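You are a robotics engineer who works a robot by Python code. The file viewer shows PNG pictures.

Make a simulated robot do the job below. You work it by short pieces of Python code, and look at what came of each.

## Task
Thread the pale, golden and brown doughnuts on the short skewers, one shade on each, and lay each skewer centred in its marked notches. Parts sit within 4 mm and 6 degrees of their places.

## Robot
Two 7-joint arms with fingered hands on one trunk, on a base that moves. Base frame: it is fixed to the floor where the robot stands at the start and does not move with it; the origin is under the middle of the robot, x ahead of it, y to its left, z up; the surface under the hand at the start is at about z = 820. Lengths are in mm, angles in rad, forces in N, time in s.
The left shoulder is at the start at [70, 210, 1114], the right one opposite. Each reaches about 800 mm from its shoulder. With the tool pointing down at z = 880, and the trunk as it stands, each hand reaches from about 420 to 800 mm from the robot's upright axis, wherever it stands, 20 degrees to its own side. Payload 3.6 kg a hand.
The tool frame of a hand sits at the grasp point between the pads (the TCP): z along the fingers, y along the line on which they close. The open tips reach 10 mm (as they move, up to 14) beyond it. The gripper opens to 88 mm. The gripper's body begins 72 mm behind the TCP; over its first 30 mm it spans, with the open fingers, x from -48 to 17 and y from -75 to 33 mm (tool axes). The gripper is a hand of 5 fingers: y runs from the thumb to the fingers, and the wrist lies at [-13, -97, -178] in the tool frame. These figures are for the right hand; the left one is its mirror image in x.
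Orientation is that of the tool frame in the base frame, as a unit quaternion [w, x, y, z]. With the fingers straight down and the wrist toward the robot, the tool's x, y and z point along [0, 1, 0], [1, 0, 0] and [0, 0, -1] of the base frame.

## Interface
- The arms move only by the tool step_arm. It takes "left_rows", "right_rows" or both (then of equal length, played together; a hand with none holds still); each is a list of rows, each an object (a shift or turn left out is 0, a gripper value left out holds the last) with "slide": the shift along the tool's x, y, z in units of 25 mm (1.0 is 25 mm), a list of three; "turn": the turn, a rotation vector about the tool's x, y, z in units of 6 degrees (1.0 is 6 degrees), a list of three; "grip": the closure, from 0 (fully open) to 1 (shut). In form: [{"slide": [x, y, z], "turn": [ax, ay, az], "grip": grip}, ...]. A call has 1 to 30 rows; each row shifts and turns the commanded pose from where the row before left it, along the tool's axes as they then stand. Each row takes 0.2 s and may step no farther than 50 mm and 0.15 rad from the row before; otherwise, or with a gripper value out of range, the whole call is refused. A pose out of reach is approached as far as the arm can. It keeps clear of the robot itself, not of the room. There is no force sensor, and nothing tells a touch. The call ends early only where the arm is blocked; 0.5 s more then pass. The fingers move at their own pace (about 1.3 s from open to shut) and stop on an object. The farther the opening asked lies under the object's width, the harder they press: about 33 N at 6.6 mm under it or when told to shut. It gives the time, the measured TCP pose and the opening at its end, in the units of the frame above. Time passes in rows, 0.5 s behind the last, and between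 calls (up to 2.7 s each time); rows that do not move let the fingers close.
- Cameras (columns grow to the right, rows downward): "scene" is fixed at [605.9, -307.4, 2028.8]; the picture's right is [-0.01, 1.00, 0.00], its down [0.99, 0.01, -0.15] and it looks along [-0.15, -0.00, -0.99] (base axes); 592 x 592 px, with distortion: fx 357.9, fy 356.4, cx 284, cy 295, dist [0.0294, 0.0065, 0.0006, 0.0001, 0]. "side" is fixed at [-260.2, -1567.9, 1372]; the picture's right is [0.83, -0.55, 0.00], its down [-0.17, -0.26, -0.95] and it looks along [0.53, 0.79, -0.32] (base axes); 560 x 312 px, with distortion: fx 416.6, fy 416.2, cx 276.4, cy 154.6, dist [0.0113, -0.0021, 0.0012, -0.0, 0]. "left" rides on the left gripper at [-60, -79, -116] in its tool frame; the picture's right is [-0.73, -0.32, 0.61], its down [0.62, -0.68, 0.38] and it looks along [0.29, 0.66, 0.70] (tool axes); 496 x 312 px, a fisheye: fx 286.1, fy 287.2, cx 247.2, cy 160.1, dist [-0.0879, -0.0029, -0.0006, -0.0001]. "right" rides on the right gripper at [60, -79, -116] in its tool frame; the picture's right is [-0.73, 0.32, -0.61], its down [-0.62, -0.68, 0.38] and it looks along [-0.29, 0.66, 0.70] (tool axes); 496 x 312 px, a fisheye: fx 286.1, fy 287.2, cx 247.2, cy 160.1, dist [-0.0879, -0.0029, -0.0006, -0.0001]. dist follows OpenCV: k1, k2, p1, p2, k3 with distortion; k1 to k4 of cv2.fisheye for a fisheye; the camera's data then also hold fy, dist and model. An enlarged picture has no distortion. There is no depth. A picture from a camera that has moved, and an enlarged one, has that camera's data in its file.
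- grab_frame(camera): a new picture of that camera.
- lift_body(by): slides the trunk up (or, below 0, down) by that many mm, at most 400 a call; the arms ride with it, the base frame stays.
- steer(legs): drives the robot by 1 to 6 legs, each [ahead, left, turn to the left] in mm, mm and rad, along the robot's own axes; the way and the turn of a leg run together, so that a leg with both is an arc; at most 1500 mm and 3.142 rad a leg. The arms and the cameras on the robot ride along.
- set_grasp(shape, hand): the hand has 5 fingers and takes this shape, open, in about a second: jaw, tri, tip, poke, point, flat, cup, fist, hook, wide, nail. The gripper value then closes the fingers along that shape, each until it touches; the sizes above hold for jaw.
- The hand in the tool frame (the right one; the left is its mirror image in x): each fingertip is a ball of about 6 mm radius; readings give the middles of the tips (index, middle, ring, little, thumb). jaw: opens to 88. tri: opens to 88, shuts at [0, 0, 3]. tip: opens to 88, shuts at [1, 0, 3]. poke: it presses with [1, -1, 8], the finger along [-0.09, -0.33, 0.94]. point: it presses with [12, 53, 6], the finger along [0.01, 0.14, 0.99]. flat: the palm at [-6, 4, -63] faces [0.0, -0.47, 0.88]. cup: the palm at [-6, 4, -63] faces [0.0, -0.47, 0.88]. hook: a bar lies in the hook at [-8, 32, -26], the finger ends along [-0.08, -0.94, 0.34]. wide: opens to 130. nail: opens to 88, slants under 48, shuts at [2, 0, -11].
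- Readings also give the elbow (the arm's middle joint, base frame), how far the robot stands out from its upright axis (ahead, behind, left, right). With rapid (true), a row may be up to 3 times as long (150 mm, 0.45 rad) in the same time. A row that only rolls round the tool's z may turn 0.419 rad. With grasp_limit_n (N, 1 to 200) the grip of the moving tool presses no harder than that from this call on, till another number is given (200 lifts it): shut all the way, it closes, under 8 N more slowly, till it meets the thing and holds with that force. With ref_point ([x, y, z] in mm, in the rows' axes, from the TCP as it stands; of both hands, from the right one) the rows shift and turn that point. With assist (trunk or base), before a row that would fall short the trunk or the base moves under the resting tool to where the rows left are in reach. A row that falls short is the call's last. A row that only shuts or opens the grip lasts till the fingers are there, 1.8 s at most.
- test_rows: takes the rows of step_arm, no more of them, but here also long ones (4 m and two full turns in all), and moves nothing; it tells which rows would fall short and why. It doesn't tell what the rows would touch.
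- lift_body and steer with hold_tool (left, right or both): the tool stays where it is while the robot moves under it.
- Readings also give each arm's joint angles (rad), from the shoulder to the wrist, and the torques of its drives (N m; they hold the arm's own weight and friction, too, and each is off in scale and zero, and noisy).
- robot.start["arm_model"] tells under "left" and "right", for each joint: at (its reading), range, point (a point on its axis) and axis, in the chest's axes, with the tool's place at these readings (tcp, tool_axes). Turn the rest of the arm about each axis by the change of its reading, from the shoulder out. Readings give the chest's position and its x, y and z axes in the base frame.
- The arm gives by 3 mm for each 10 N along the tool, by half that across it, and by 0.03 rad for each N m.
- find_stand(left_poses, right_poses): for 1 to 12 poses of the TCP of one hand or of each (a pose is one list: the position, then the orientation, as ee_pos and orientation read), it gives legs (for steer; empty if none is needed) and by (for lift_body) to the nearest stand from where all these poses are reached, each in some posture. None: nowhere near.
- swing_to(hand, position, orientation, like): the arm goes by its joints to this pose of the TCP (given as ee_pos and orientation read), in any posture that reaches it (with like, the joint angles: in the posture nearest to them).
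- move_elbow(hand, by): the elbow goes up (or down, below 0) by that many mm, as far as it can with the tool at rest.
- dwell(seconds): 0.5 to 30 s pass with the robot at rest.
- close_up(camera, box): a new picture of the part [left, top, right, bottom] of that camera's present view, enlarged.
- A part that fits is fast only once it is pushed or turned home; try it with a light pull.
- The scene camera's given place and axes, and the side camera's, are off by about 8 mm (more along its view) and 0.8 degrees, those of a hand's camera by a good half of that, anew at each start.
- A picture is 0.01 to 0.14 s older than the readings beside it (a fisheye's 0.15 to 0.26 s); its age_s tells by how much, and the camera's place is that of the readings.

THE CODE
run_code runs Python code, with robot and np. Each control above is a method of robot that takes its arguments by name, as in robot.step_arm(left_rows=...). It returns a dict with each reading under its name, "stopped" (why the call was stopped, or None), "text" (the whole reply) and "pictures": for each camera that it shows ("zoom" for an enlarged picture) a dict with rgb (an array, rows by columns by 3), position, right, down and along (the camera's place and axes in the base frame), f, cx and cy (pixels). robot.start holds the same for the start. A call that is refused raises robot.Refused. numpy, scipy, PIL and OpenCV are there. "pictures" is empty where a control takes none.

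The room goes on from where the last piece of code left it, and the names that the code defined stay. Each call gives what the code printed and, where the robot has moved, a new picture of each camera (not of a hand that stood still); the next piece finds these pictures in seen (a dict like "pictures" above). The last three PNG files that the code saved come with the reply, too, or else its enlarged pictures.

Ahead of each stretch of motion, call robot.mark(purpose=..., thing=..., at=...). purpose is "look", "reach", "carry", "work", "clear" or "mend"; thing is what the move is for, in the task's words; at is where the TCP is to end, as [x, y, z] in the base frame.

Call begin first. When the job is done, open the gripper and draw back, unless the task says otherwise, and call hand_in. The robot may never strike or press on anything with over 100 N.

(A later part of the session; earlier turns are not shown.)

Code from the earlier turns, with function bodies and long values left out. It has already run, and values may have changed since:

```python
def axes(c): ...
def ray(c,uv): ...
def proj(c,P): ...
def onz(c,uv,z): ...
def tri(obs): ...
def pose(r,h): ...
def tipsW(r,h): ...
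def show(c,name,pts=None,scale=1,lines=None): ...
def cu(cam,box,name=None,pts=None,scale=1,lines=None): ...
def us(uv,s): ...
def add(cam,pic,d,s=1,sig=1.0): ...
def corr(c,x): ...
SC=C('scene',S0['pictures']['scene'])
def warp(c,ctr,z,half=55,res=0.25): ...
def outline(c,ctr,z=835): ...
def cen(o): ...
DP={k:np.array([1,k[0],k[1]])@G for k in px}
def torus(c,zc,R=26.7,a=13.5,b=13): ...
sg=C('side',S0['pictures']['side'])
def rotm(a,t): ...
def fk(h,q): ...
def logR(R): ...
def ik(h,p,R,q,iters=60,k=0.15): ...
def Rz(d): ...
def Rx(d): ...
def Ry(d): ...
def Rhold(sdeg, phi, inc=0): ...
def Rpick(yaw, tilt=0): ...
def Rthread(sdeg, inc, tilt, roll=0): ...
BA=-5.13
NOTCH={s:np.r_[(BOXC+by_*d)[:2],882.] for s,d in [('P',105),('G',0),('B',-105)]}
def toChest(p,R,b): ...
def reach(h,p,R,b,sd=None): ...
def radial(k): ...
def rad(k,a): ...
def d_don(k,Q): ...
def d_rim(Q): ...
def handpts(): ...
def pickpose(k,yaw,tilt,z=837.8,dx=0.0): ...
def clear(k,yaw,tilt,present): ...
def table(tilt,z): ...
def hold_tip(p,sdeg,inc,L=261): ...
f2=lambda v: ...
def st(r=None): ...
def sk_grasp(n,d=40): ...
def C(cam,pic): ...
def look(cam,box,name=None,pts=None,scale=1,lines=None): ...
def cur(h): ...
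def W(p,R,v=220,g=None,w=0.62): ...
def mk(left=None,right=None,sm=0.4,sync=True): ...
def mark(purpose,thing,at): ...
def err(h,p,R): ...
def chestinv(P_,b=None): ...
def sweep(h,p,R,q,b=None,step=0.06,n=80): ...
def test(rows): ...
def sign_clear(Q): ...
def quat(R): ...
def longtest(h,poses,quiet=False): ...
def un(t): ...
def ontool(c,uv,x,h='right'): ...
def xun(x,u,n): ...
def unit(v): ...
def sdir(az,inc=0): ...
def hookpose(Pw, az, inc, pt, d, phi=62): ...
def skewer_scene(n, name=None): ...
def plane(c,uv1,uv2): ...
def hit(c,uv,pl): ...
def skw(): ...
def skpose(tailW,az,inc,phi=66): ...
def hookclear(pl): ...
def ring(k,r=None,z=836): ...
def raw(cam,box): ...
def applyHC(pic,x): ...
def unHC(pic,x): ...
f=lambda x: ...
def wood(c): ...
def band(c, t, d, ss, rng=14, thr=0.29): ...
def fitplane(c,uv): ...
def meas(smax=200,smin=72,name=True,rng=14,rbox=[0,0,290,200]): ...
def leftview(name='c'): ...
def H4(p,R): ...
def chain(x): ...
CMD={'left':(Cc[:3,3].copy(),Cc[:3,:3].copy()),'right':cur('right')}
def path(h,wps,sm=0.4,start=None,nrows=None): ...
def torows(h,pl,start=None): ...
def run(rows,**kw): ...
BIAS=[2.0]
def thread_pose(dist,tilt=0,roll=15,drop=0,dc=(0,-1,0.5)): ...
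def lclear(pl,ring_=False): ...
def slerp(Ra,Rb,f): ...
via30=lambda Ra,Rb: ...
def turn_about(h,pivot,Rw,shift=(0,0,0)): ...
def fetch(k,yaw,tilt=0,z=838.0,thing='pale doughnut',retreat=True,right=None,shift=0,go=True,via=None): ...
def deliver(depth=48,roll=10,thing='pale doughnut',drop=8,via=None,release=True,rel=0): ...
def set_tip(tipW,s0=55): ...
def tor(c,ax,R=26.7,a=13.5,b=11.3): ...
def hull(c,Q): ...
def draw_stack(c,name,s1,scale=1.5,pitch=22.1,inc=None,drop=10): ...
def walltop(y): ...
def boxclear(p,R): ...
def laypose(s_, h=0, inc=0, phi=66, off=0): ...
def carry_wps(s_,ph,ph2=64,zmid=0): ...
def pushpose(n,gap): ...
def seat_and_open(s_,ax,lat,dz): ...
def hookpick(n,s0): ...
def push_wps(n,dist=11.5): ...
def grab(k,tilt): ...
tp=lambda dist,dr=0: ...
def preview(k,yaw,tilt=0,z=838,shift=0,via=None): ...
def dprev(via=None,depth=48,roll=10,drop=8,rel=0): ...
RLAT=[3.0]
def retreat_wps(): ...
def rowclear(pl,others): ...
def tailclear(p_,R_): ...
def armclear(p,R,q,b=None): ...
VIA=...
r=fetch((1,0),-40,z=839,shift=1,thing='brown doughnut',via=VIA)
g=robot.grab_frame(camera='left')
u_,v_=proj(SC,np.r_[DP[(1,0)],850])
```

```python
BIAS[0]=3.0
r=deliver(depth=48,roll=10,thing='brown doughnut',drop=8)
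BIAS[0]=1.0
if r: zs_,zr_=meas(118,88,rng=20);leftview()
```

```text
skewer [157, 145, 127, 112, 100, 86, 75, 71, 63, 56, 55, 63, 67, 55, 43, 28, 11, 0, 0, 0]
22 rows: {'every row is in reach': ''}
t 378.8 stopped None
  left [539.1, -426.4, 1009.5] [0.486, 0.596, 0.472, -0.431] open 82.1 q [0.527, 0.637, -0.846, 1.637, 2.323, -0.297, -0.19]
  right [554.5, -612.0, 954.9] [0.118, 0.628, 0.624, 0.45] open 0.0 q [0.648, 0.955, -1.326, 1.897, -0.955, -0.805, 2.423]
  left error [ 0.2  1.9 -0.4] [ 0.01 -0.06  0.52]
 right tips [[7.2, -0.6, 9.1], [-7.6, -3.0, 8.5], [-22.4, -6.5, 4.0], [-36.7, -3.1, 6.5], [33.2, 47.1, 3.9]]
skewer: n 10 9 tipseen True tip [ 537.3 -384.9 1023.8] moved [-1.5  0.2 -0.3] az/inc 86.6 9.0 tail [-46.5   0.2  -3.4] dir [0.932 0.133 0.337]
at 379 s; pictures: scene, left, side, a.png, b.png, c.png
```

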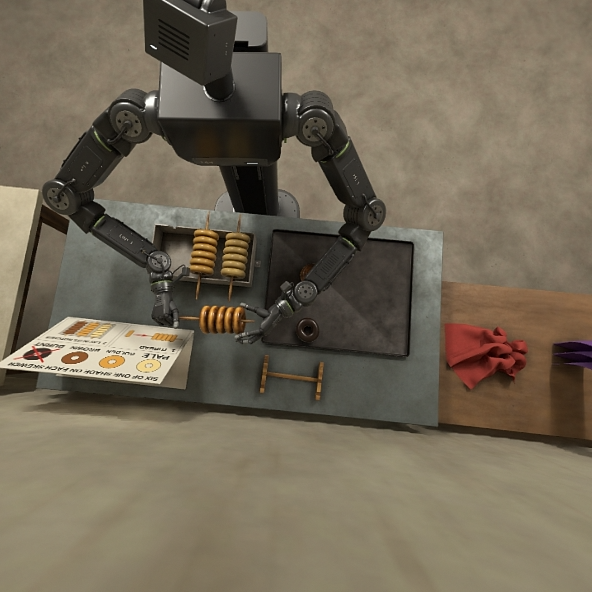

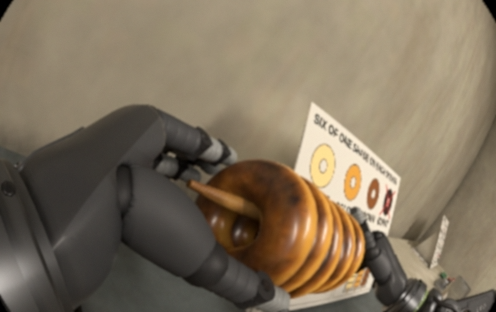

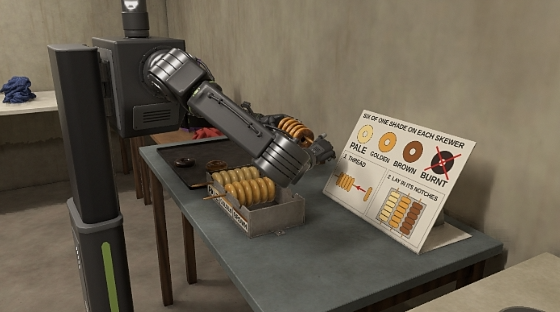

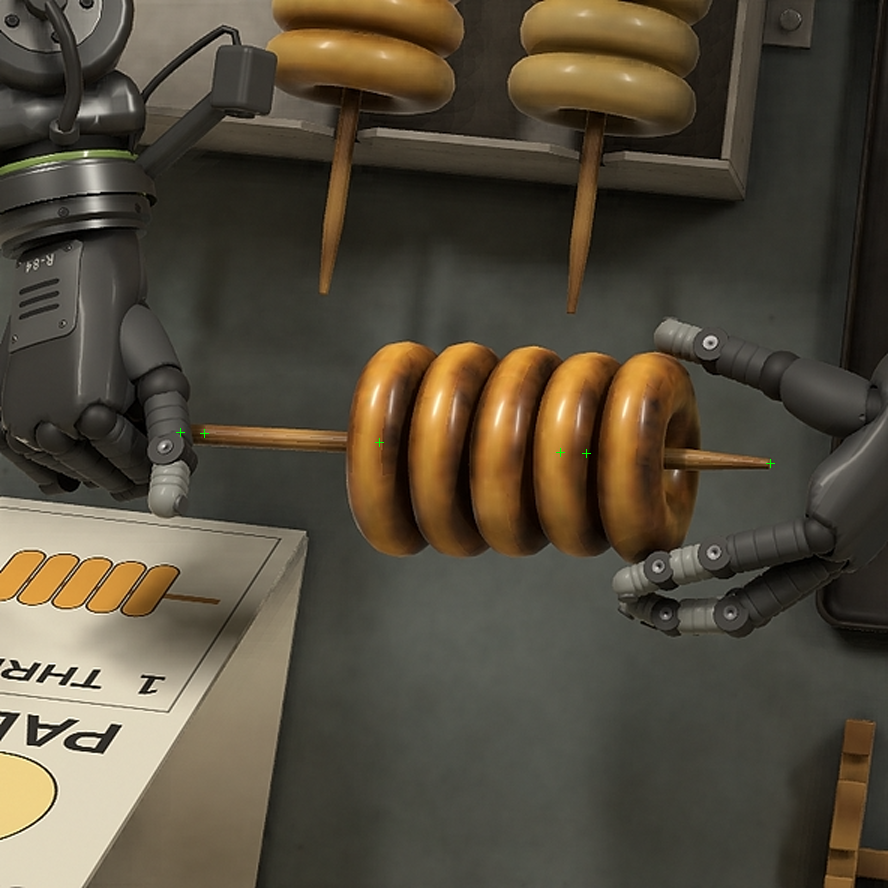

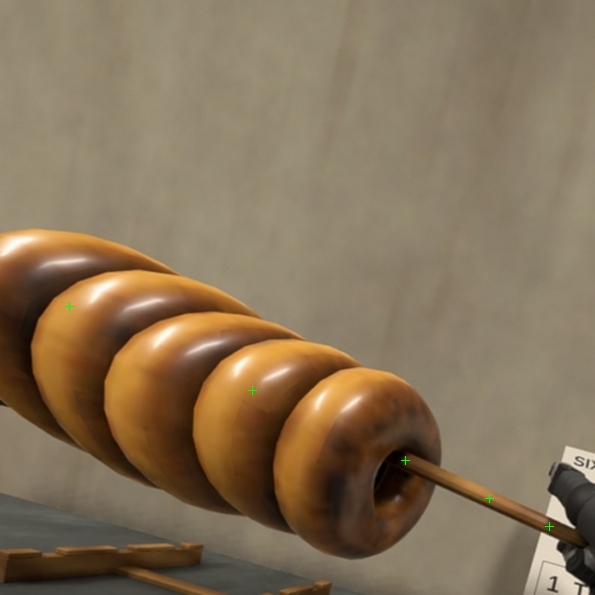

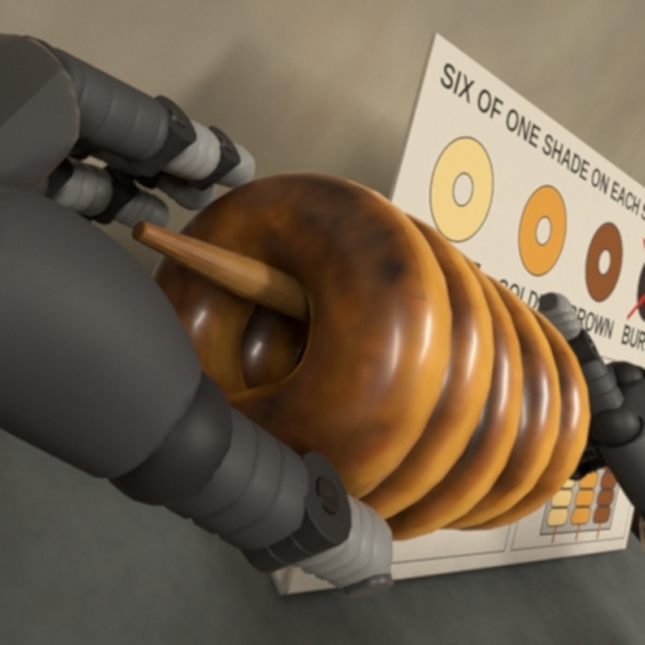

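```python
RLAT[0]=3.0
r=fetch((1,1),-64,tilt=15,z=840,shift=0.8,thing='brown doughnut')
if r: zs_,zr_=meas(118,88,rng=20);leftview();print(dprev(roll=5,rel=3))
```

```text
clearance own/others/rim [ 1.9 38.  95.8] skewer [2, 6, 34, 52, 44, 43, 54, 73, 90, 106, 125, 148, 165, 183, 196, 206, 212, 214]
21 rows: {'every row is in reach': ''}
t 384.0 stopped None
  left [363.5, -206.8, 837.2] [0.029, 0.966, 0.224, -0.127] open 73.5 q [0.386, 1.182, -0.932, 1.84, 1.744, -0.829, -0.787]
  right [554.6, -611.7, 955.0] [0.118, 0.628, 0.624, 0.45] open 0.0 q [0.648, 0.953, -1.326, 1.894, -0.958, -0.805, 2.424]
  left error [ 0.2  0.8 -2.8] [ 0.06 -0.01  0.1 ]
 tips [[-5.6, 44.3, 4.5], [8.8, 44.2, 2.8], [22.9, 38.6, 0.5], [36.1, 39.7, -12.1], [0.1, -39.5, 2.9]]
 right tips [[7.2, -0.6, 9.1], [-7.6, -3.0, 8.5], [-22.4, -6.5, 4.0], [-36.7, -3.1, 6.5], [33.2, 47.1, 3.9]]
 dc [-0.191 -0.108  1.293]
skewer: n 10 9 tipseen True tip [ 537.1 -384.7 1022.8] moved [-0.3 -0.1 -1.1] az/inc 86.7 8.7 tail [-46.6   0.2  -3.9] dir [0.931 0.131 0.341]
64
at 384 s; pictures: scene, left, side, a.png, b.png, c.png
```

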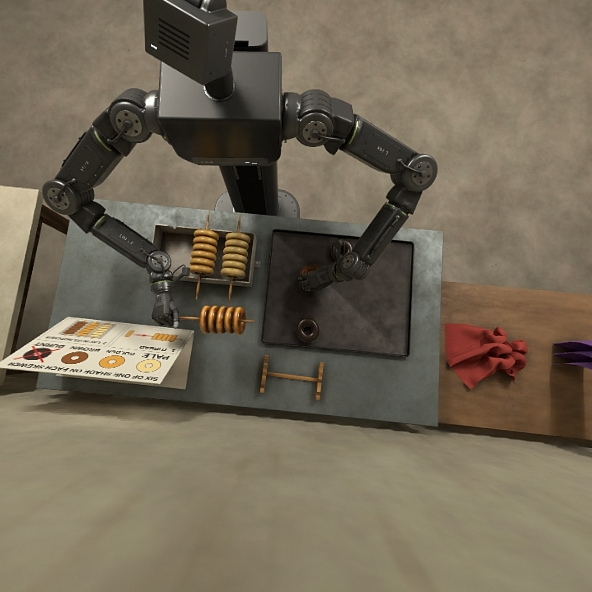

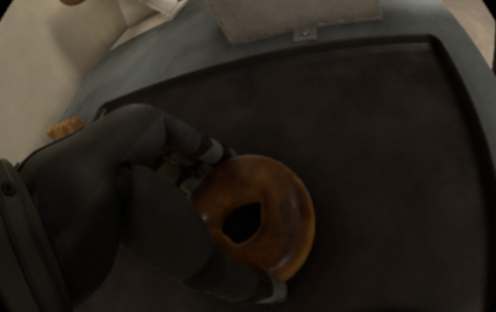

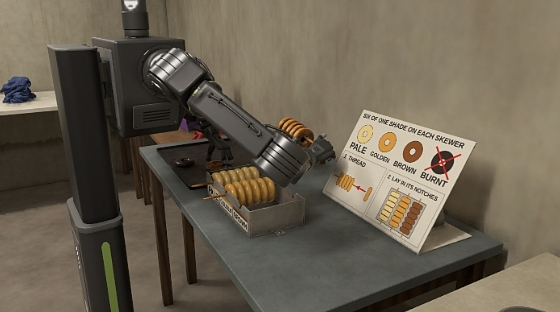

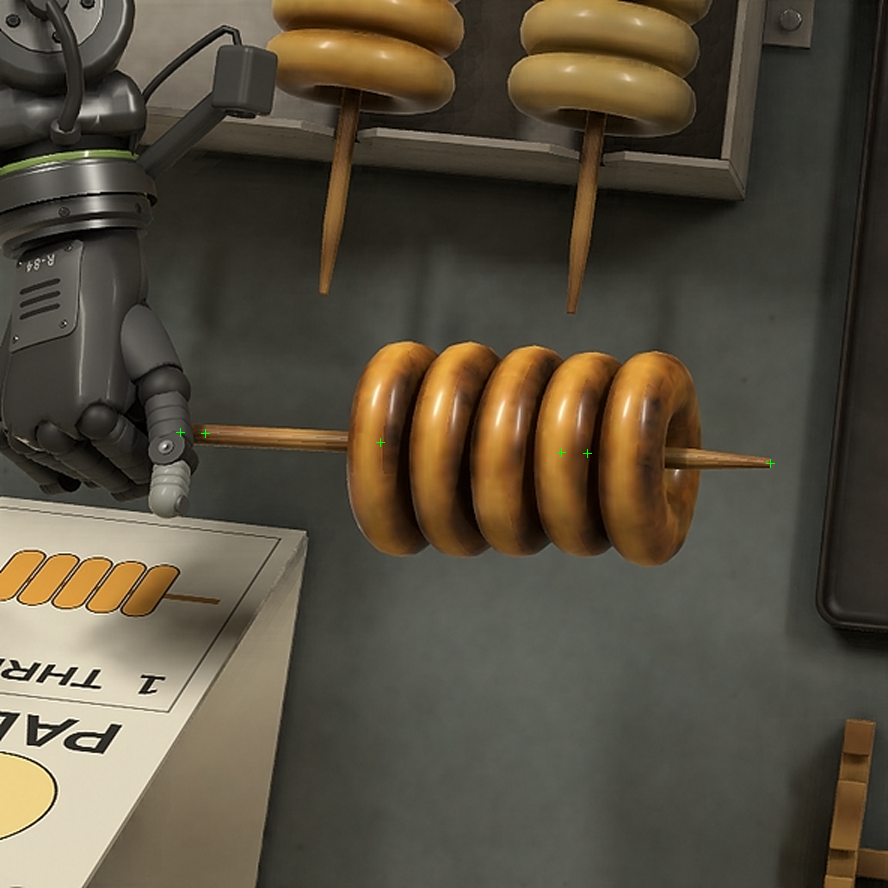

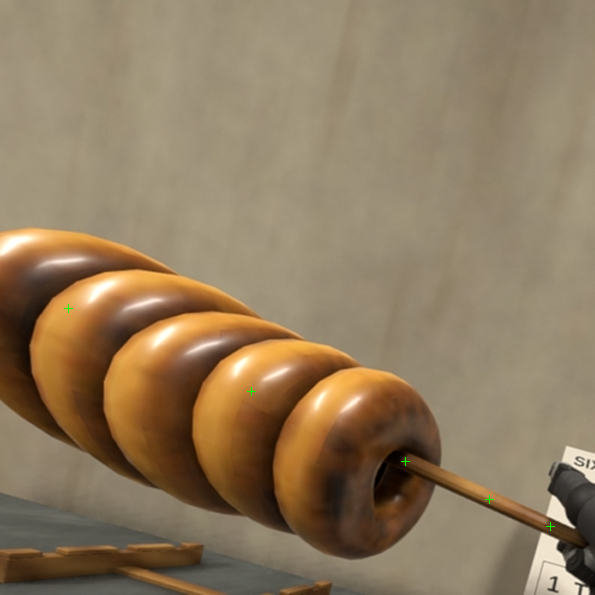

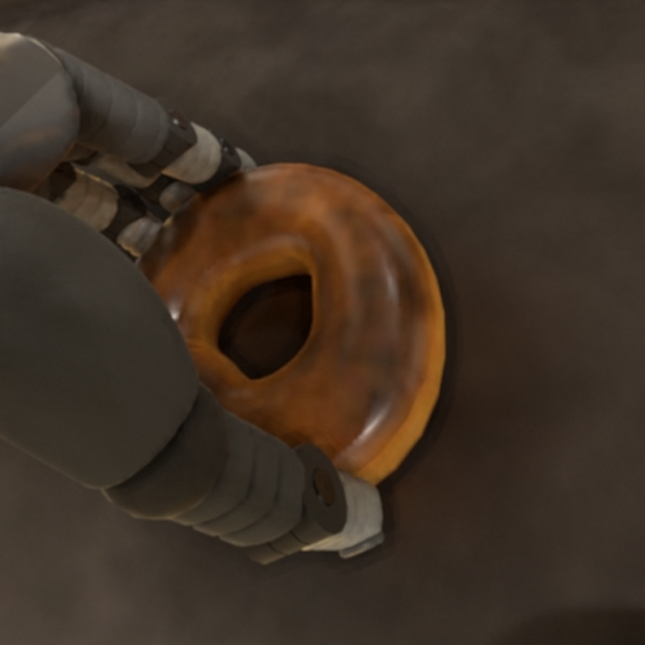

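```python
r=deliver(depth=81,roll=5,rel=3,thing='brown doughnut',release=False)
if r:
    t,d,tip=skw()
    u_,v_=proj(SC,t+175*d);zs=look('scene',[u_-58,v_-58,u_+58,v_+58],'a',np.array([t+d*s_ for s_ in(70,80,150,221,231,301)]),1.5)
    u_,v_=proj(SC,t+85*d);look('scene',[u_-20,v_-20,u_+20,v_+20],'c',np.array([t+d*s_ for s_ in(70,80)]),1.2)
    zr=look('right',[170,30,330,190],'b',None,1.5)
```

```text
skewer [210, 199, 184, 171, 158, 141, 126, 115, 103, 89, 80, 75, 73, 72, 60, 44, 31, 13, 0, 0, 0, 0, 0, 0]
24 rows: {'every row is in reach': ''}
t 390.1 stopped None
  left [531.0, -459.8, 1001.2] [0.539, 0.498, 0.417, -0.537] open 71.3 q [0.316, 0.311, -0.539, 1.471, 2.304, -0.543, -0.23]
  right [553.5, -611.7, 953.9] [0.117, 0.626, 0.626, 0.451] open 0.0 q [0.648, 0.953, -1.326, 1.895, -0.958, -0.805, 2.423]
  left error [-0.6  2.5  0. ] [ 0.2  -0.17 -0.42]
 right tips [[7.2, -0.6, 9.1], [-7.6, -3.0, 8.5], [-22.4, -6.5, 4.0], [-36.7, -3.1, 6.5], [33.2, 47.1, 3.9]]
at 390 s; pictures: scene, left, side, a.png, c.png, b.png
```

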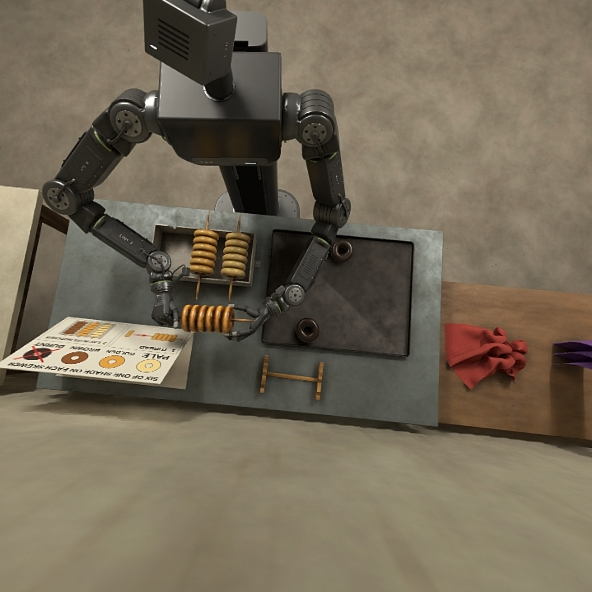

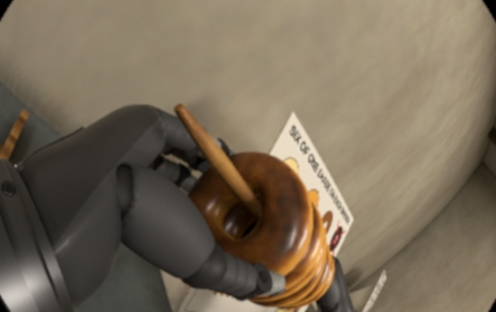

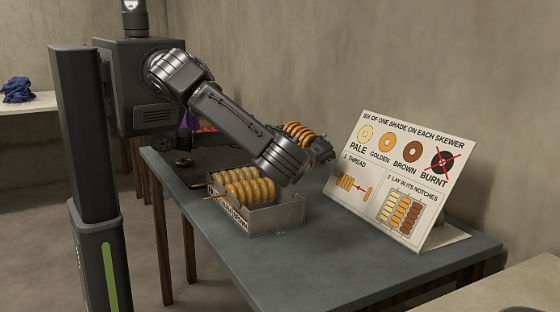

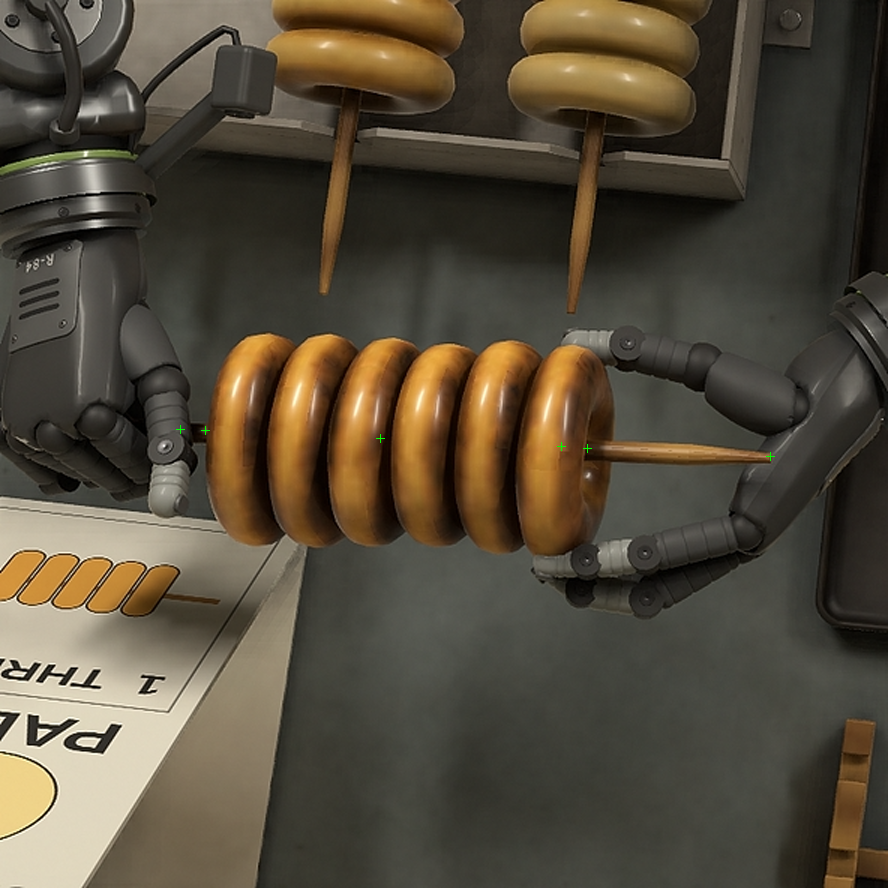

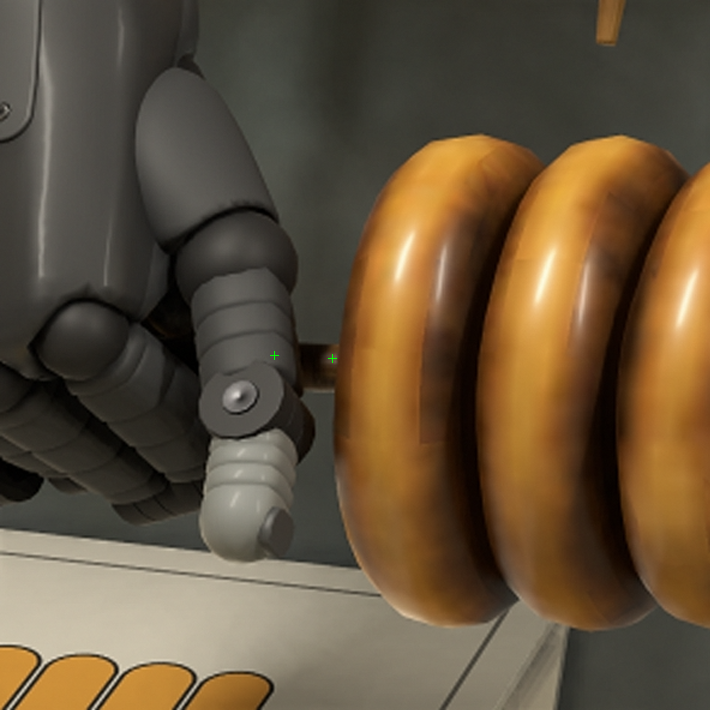

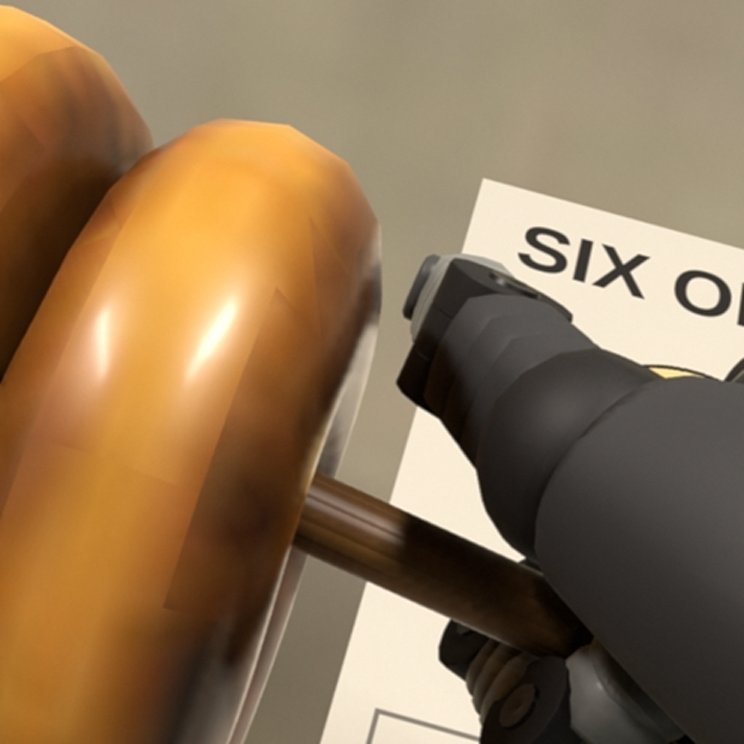

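```python
t,d,tip=skw();p,R=CMD['left']
rows={'left_rows':torows('left',[(p-2.0*d,R,None)])+[{},{'grip':0.0}]}
mark('carry','brown doughnut',p-2*d)
r=run(rows,grasp_limit_n=10);print(np.array([un(t_) for t_ in r['right_fingertips']]).round(1).tolist(),r['left_fingertips'])
t,d,tip=skw()
u_,v_=proj(SC,t+175*d);zs=look('scene',[u_-58,v_-58,u_+58,v_+58],'a',np.array([t+d*s_ for s_ in(70,80,150,221,231,301)]),1.5)
zr=look('right',[0,0,330,230],'b',np.array([t+d*s_ for s_ in(70,80,90,150,221,301)]),1.5);zl=leftview()
```

```text
t 395.7 stopped None
  left [532.5, -462.1, 1001.4] [0.539, 0.498, 0.417, -0.537] open 81.8 q [0.319, 0.304, -0.541, 1.468, 2.3, -0.541, -0.23]
  right [553.7, -611.8, 953.9] [0.117, 0.627, 0.625, 0.451] open 0.0 q [0.648, 0.953, -1.325, 1.894, -0.958, -0.805, 2.426]
[[7.2, -0.6, 9.1], [-7.6, -3.0, 8.5], [-22.4, -6.5, 4.0], [-36.7, -3.1, 6.5], [33.2, 47.1, 3.9]] [[-5.0, 46.4, 3.3], [9.0, 48.6, 3.7], [24.5, 49.8, -0.5], [35.5, 49.3, -16.4], [-0.5, -50.2, 0.8]]
at 397 s; pictures: scene, left, side, a.png, b.png, c.png
```

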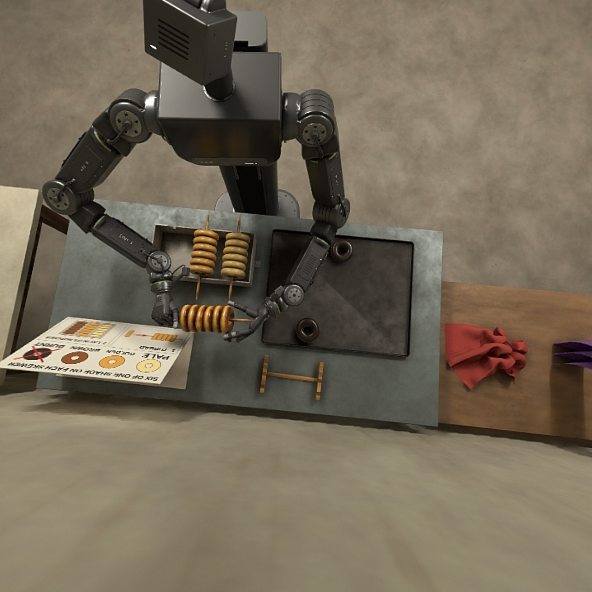

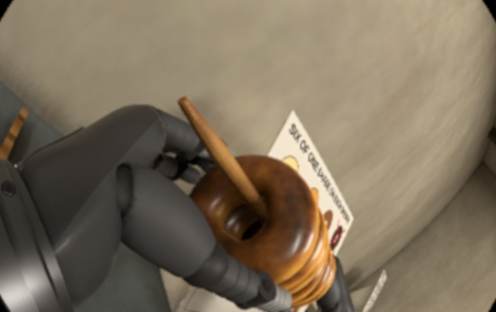

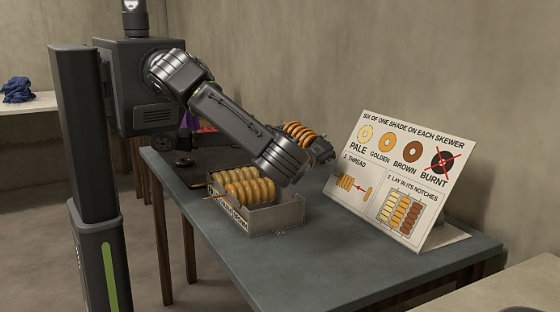

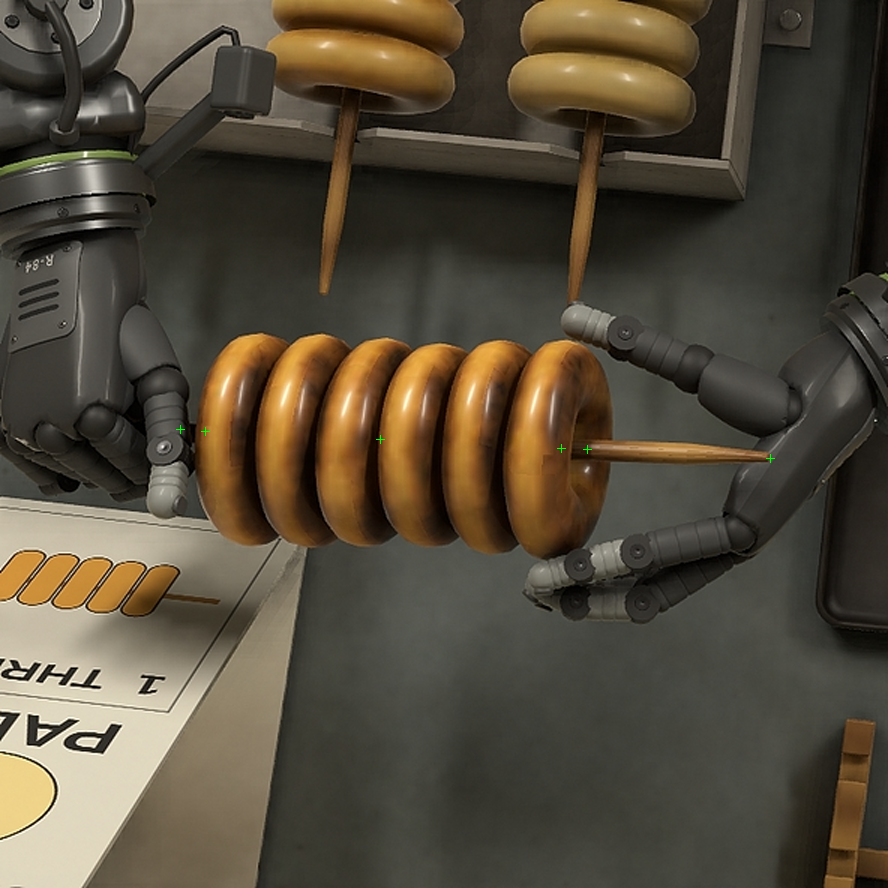

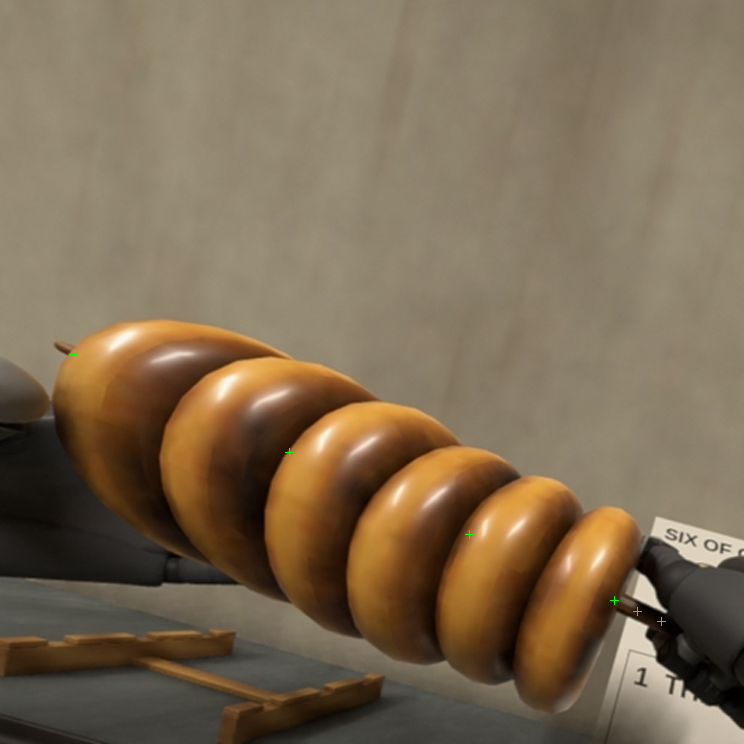

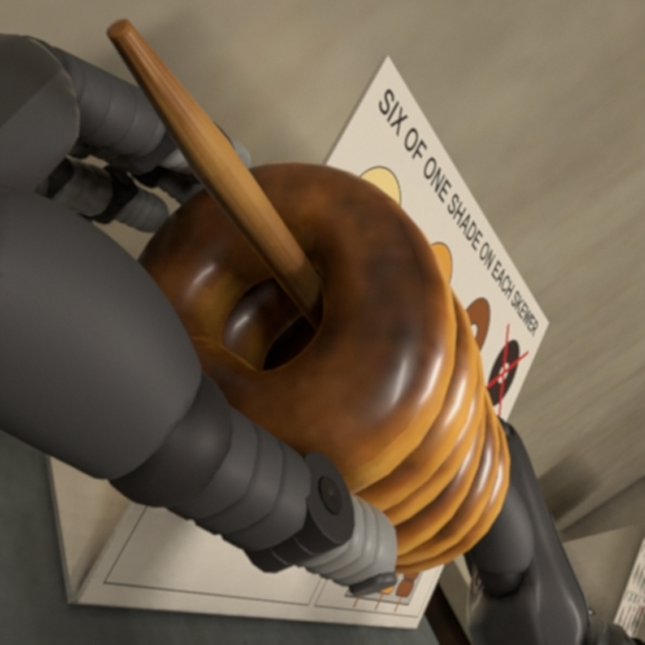

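```python
obs=[(zs,us((771,458),1.5)),(zr,us((55,345),1.5)),(zl,us((118,25),1.3))]
print(tri(obs[:2]),tri([obs[0],obs[2]]));set_tip(tri(obs)[0])
t,d,tip=skw();p,R=CMD['left']
w=[W(p+d*5+[0,0,-1],R,v=45),W(p+d*120+[0,0,-1],R,v=170),W(p+d*230+[-20,0,0],R,v=200)]
rows=mk(left=w,sm=0.4);print(lclear(path('left',w)))
if test(rows):
    mark('clear','brown doughnut',w[-1]['p'])
    r=run(rows,grasp_limit_n=10);print(np.array([un(t_) for t_ in r['right_fingertips']]).round(1).tolist())
    t,d,tip=skw()
    u_,v_=proj(SC,t+175*d);zs=look('scene',[u_-58,v_-58,u_+58,v_+58]);zr=look('right',[0,0,330,230])
    draw_stack(zs,'a',96,pitch=24.2);draw_stack(zr,'b',96,pitch=24.2)
    u_,v_=proj(sg,t+190*d);zb=look('side',[u_-35,v_-25,u_+35,v_+25]);draw_stack(zb,'c',96,scale=2,pitch=24.2)
    for ph,ph2,zm in((50,58,15),):
        wr=carry_wps('B',ph,ph2,zm);pl=path('right',wr,0.8);print(hookclear(pl),rowclear(pl,'PG'));test(mk(right=wr,sm=0.8))
    print(longtest('right',[(w_['p'],w_['R']) for w_ in wr]+[laypose('B',60,0,59,5),laypose('B',24,-2,63,5),laypose('B',8,-2.3,69,3),laypose('B',0,0,69,0)]))
    print([(h,boxclear(*laypose('B',h,inc,phi,off))) for h,inc,phi,off in[(24,-2,63,8),(8,-2.1,69,4),(2,0,69,1),(2,0,72,1),(2,0,66,1)]])
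```

```text
(array([ 534.124, -383.846, 1022.434]), [1.3, 1.3]) (array([ 535.218, -384.708, 1024.349]), [0.4, 0.4])
tip [ 534.1 -384.  1023.5] az/inc 87.2 9.1 tail [-45.7   0.5  -3.1] dir [0.933 0.128 0.335]
[0, 1, 2, 27, 58, 84, 113, 136, 145]
9 rows: {'every row is in reach': ''}
t 401.1 stopped None
  left [526.3, -234.6, 1037.9] [0.539, 0.498, 0.417, -0.537] open 82.2 q [0.222, 0.658, -0.187, 1.44, 2.473, -0.942, -0.106]
  right [553.7, -611.4, 954.1] [0.117, 0.626, 0.625, 0.451] open 0.0 q [0.648, 0.955, -1.325, 1.895, -0.956, -0.805, 2.424]
[[7.2, -0.6, 9.1], [-7.6, -3.0, 8.5], [-22.4, -6.5, 4.0], [-36.7, -3.1, 6.5], [33.2, 47.1, 3.9]]
('sign', np.float64(67.0), 'zmin', np.float64(933.0)) [(69, 118), (72, 116), (76, 112), (82, 104), (87, 94), (79, 84), (69, 74), (61, 68), (56, 63), (52, 59), (46, 55), (41, 52), (36, 48), (34, 44), (32, 40), (30, 36), (29, 32), (30, 28), (34, 26), (39, 25), (46, 27), (50, 28), (51, 29), (52, 29)]
24 rows: {'every row is in reach': ''}
ok
[(24, (4.9, 8)), (8, (1.5, 8)), (2, (-1.6, 8)), (2, (-0.9, 8)), (2, (-2.1, 8))]
at 403 s; pictures: scene, left, side, a.png, b.png, c.png
```

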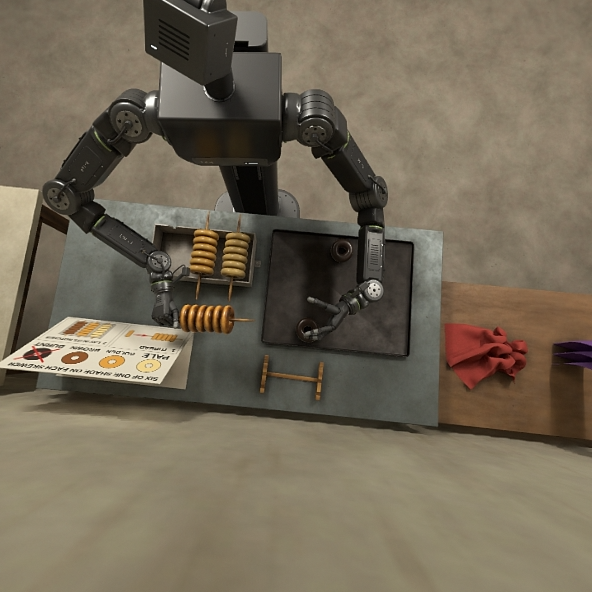

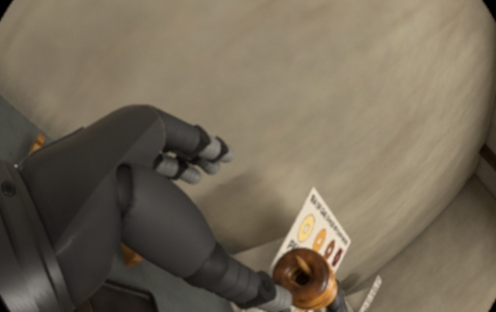

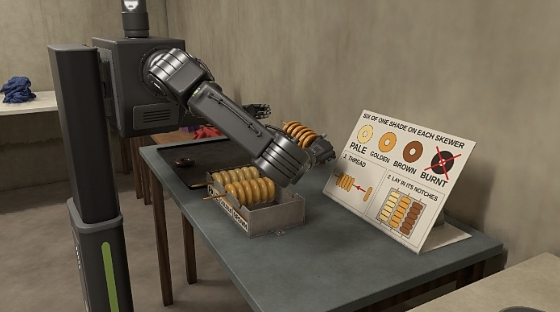

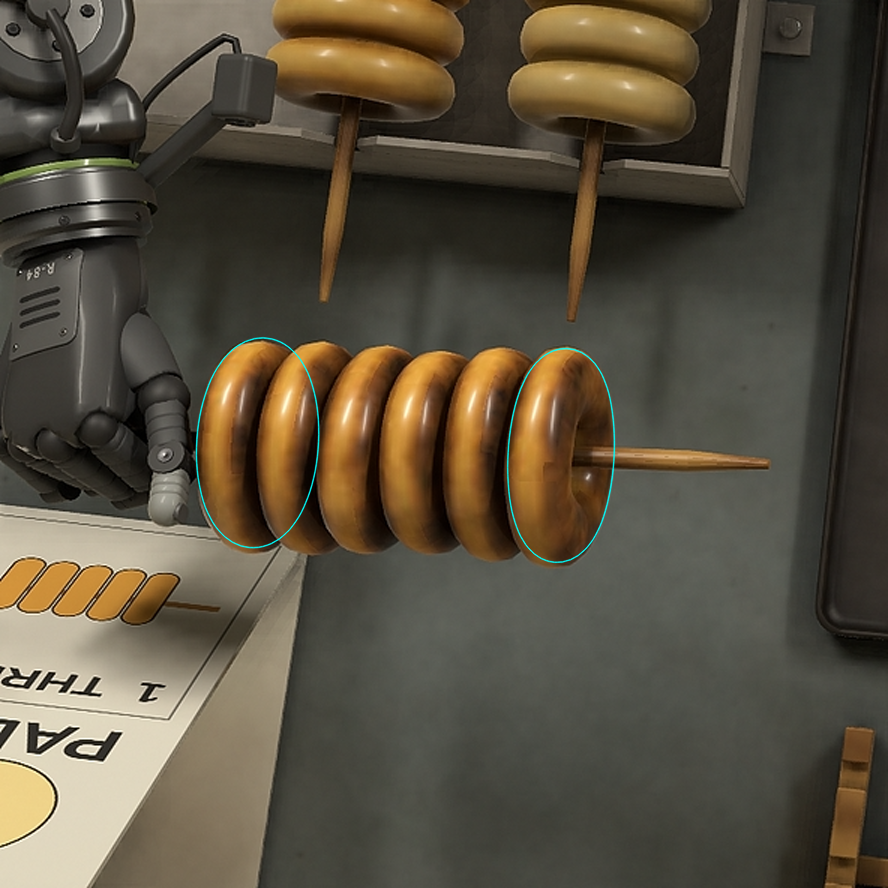

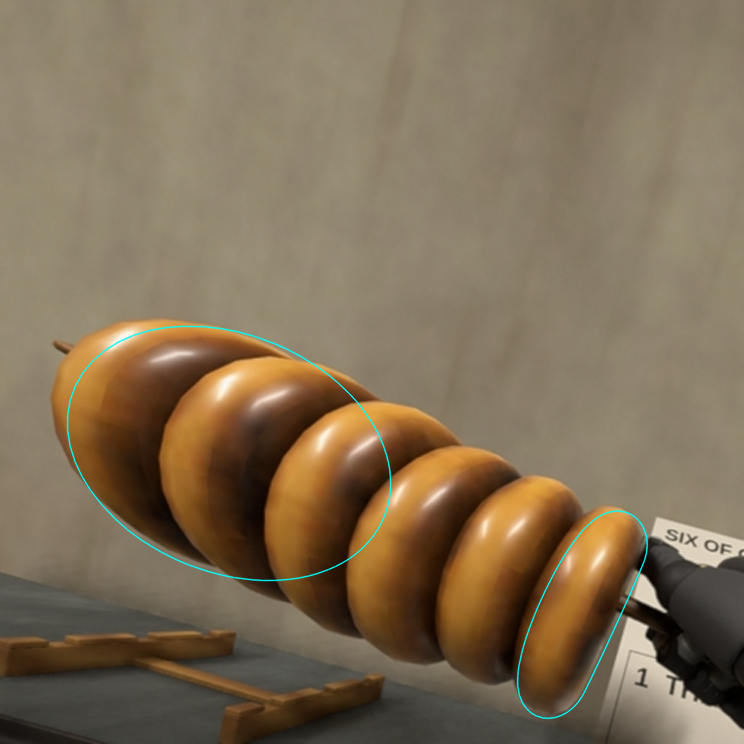

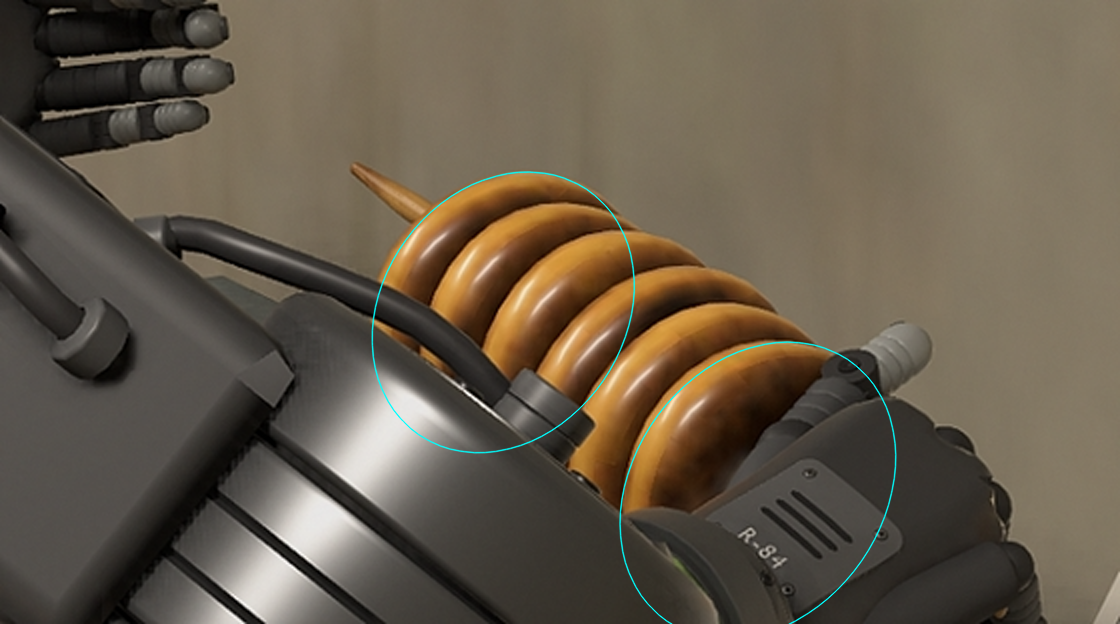

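```python
wr=carry_wps('B',50,58,20)
rows=mk(right=wr,sm=0.8)
if test(rows):
    mark('carry','brown skewer',laypose('B',3,0,70)[0])
    r=run(rows,grasp_limit_n=200);err('right',wr[-1]['p'],wr[-1]['R']);print(np.array([un(t_) for t_ in r['right_fingertips']]).round(1).tolist(),r['right_elbow'])
    t,d,tip=skw();PTS=np.array([t+d*s_ for s_ in(70,80,150,221,231,301)])
    u_,v_=proj(SC,t+150*d);zs=look('scene',[u_-58,v_-58,u_+58,v_+58],'a',PTS,1.5)
    zr=look('right',[0,0,330,230],'b',PTS,1.5)
    u_,v_=proj(sg,t+170*d);zb=look('side',[u_-55,v_-25,u_+55,v_+40],'c',PTS,2)
    print((proj(zs,tip)+.5)*1.5,(proj(zr,tip)+.5)*1.5,(proj(zb,tip)+.5)*2)
```

```text
24 rows: {'every row is in reach': ''}
t 412.8 stopped None
  left [525.8, -235.1, 1038.0] [0.539, 0.497, 0.416, -0.537] open 82.2 q [0.222, 0.656, -0.188, 1.438, 2.473, -0.944, -0.108]
  right [384.1, -661.6, 923.2] [-0.193, 0.016, 0.936, 0.294] open 0.0 q [0.831, 1.087, -1.335, 1.466, -0.476, 1.272, 1.566]
  right error [ 1.1 -0.6 -1.5] [0.17 0.06 0.35]
[[7.2, -0.6, 9.1], [-7.6, -3.0, 8.5], [-22.4, -6.5, 4.0], [-36.7, -3.1, 6.5], [33.2, 47.1, 3.9]] [197.6, -916.7, 1135.8]
[484.36   81.167] [ 59.484 356.157] [123.373 305.014]
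at 414 s; pictures: scene, right, side, a.png, b.png, c.png
```

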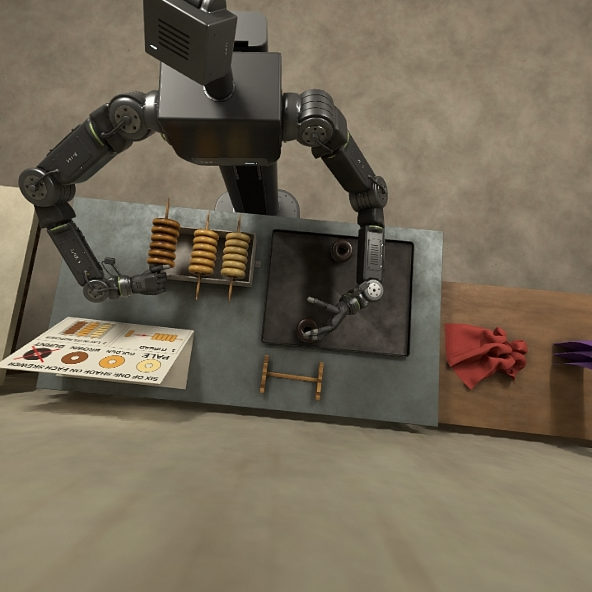

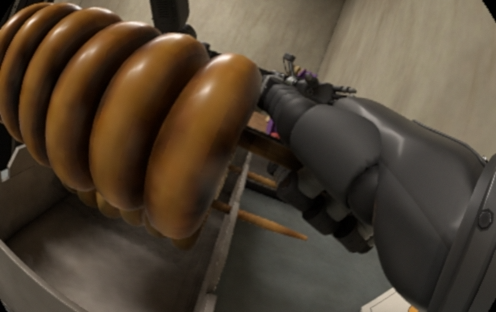

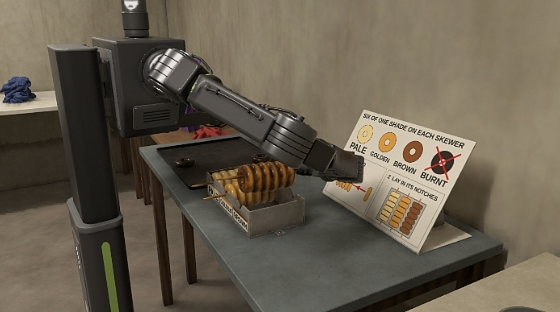

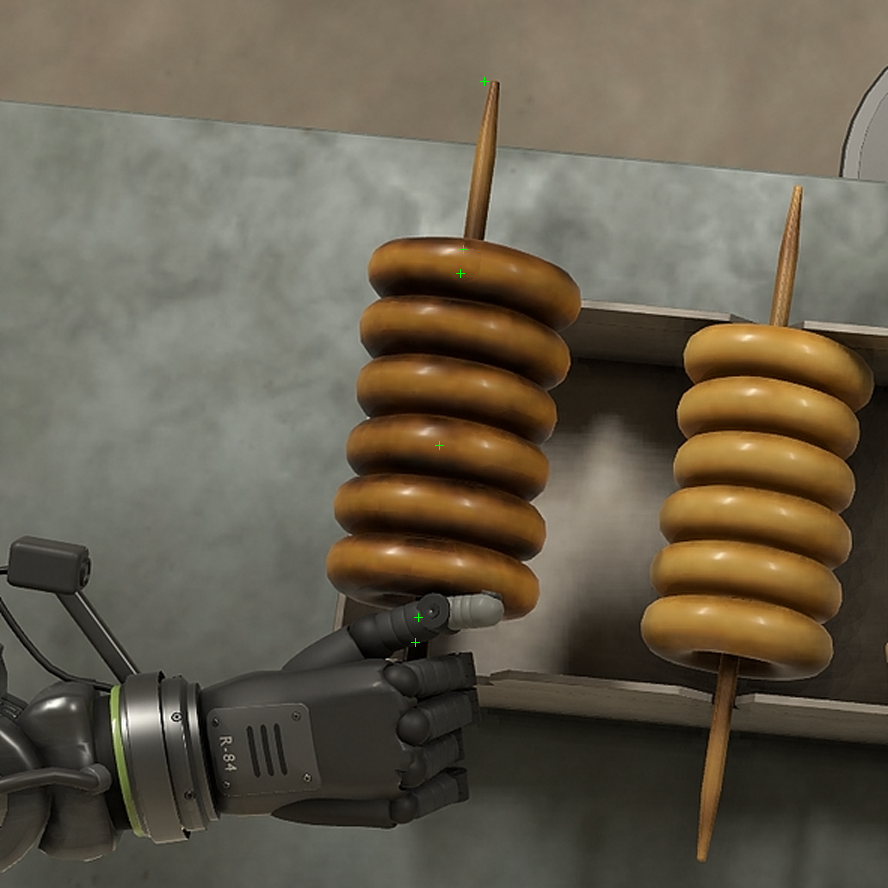

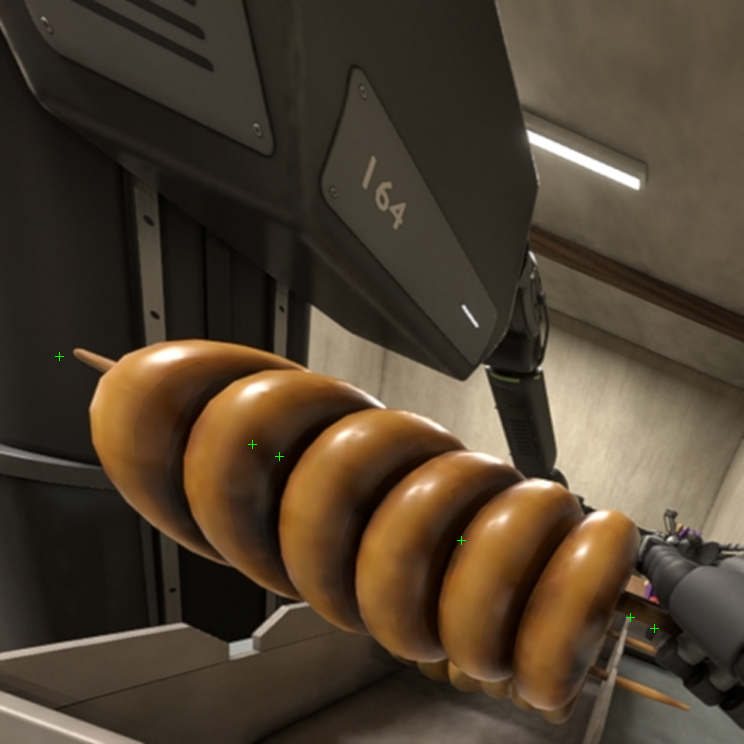

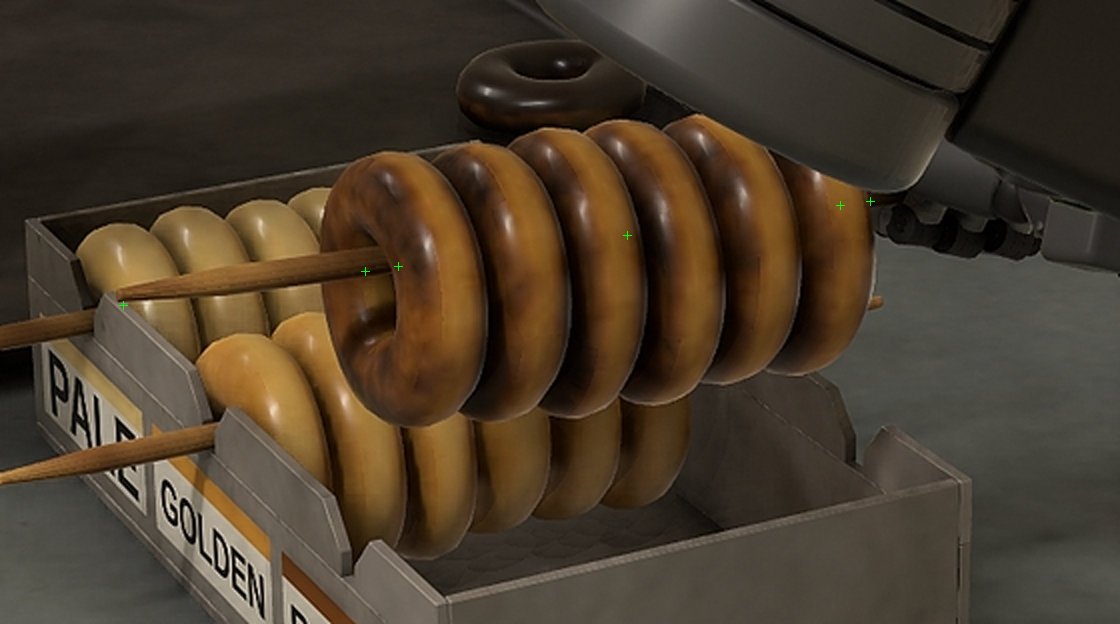

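```python
obs=[(zs,us((495,82),1.5)),(zb,us((118.5,295),2)),(zr,us((74,351),1.5))]
print(tri(obs[:2]),tri(obs));X=tri(obs[:2])[0];set_tip(X)
t,d,tip=skw();print('box frame tail',(t-NOTCH['B'])@Rz(BA),'tip',(tip-NOTCH['B'])@Rz(BA))
draw_stack(zs,'a',97.5,pitch=24.2,inc=0);draw_stack(zb,'c',97.5,scale=2,pitch=24.2,inc=0)
w=[W(*laypose('B',62,0,60,8),v=70,w=0.25),W(*laypose('B',24,-2,63,7.5),v=55,w=0.25),W(*laypose('B',8,-2.1,70,5),v=25,w=0.2)]
print([boxclear(p_,R_) for p_,R_,_ in path('right',w)],rowclear(path('right',w),'G'));test(mk(right=w,sm=0.5))
look('right',[200,90,340,230],'b',None,1.5)
```

```text
(array([ 151.791, -659.568,  975.85 ]), [0.1, 0.1]) (array([ 151.362, -660.416,  976.879]), [1.3, 0.6, 1.5])
tip [ 151.8 -659.6  975.9] az/inc 174.1 3.3 tail [-46.1  -0.7  -3.2] dir [0.931 0.148 0.333]
box frame tail [154.256  -1.255  76.556] tip [-146.218    2.855   93.85 ]
[(48.0, 9), (40.3, 9), (29.6, 8), (19.4, 8), (10.1, 8), (4.1, 8), (3.2, 8), (2.4, 8), (1.7, 8), (2.0, 8), (1.5, 8)] [(49, 25), (43, 16), (37, 9), (32, 8), (27, 7), (25, 8), (24, 8), (23, 8), (23, 9), (23, 8), (23, 8)]
12 rows: {'every row is in reach': ''}
at 416 s; pictures: scene, side, a.png, c.png, b.png
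```

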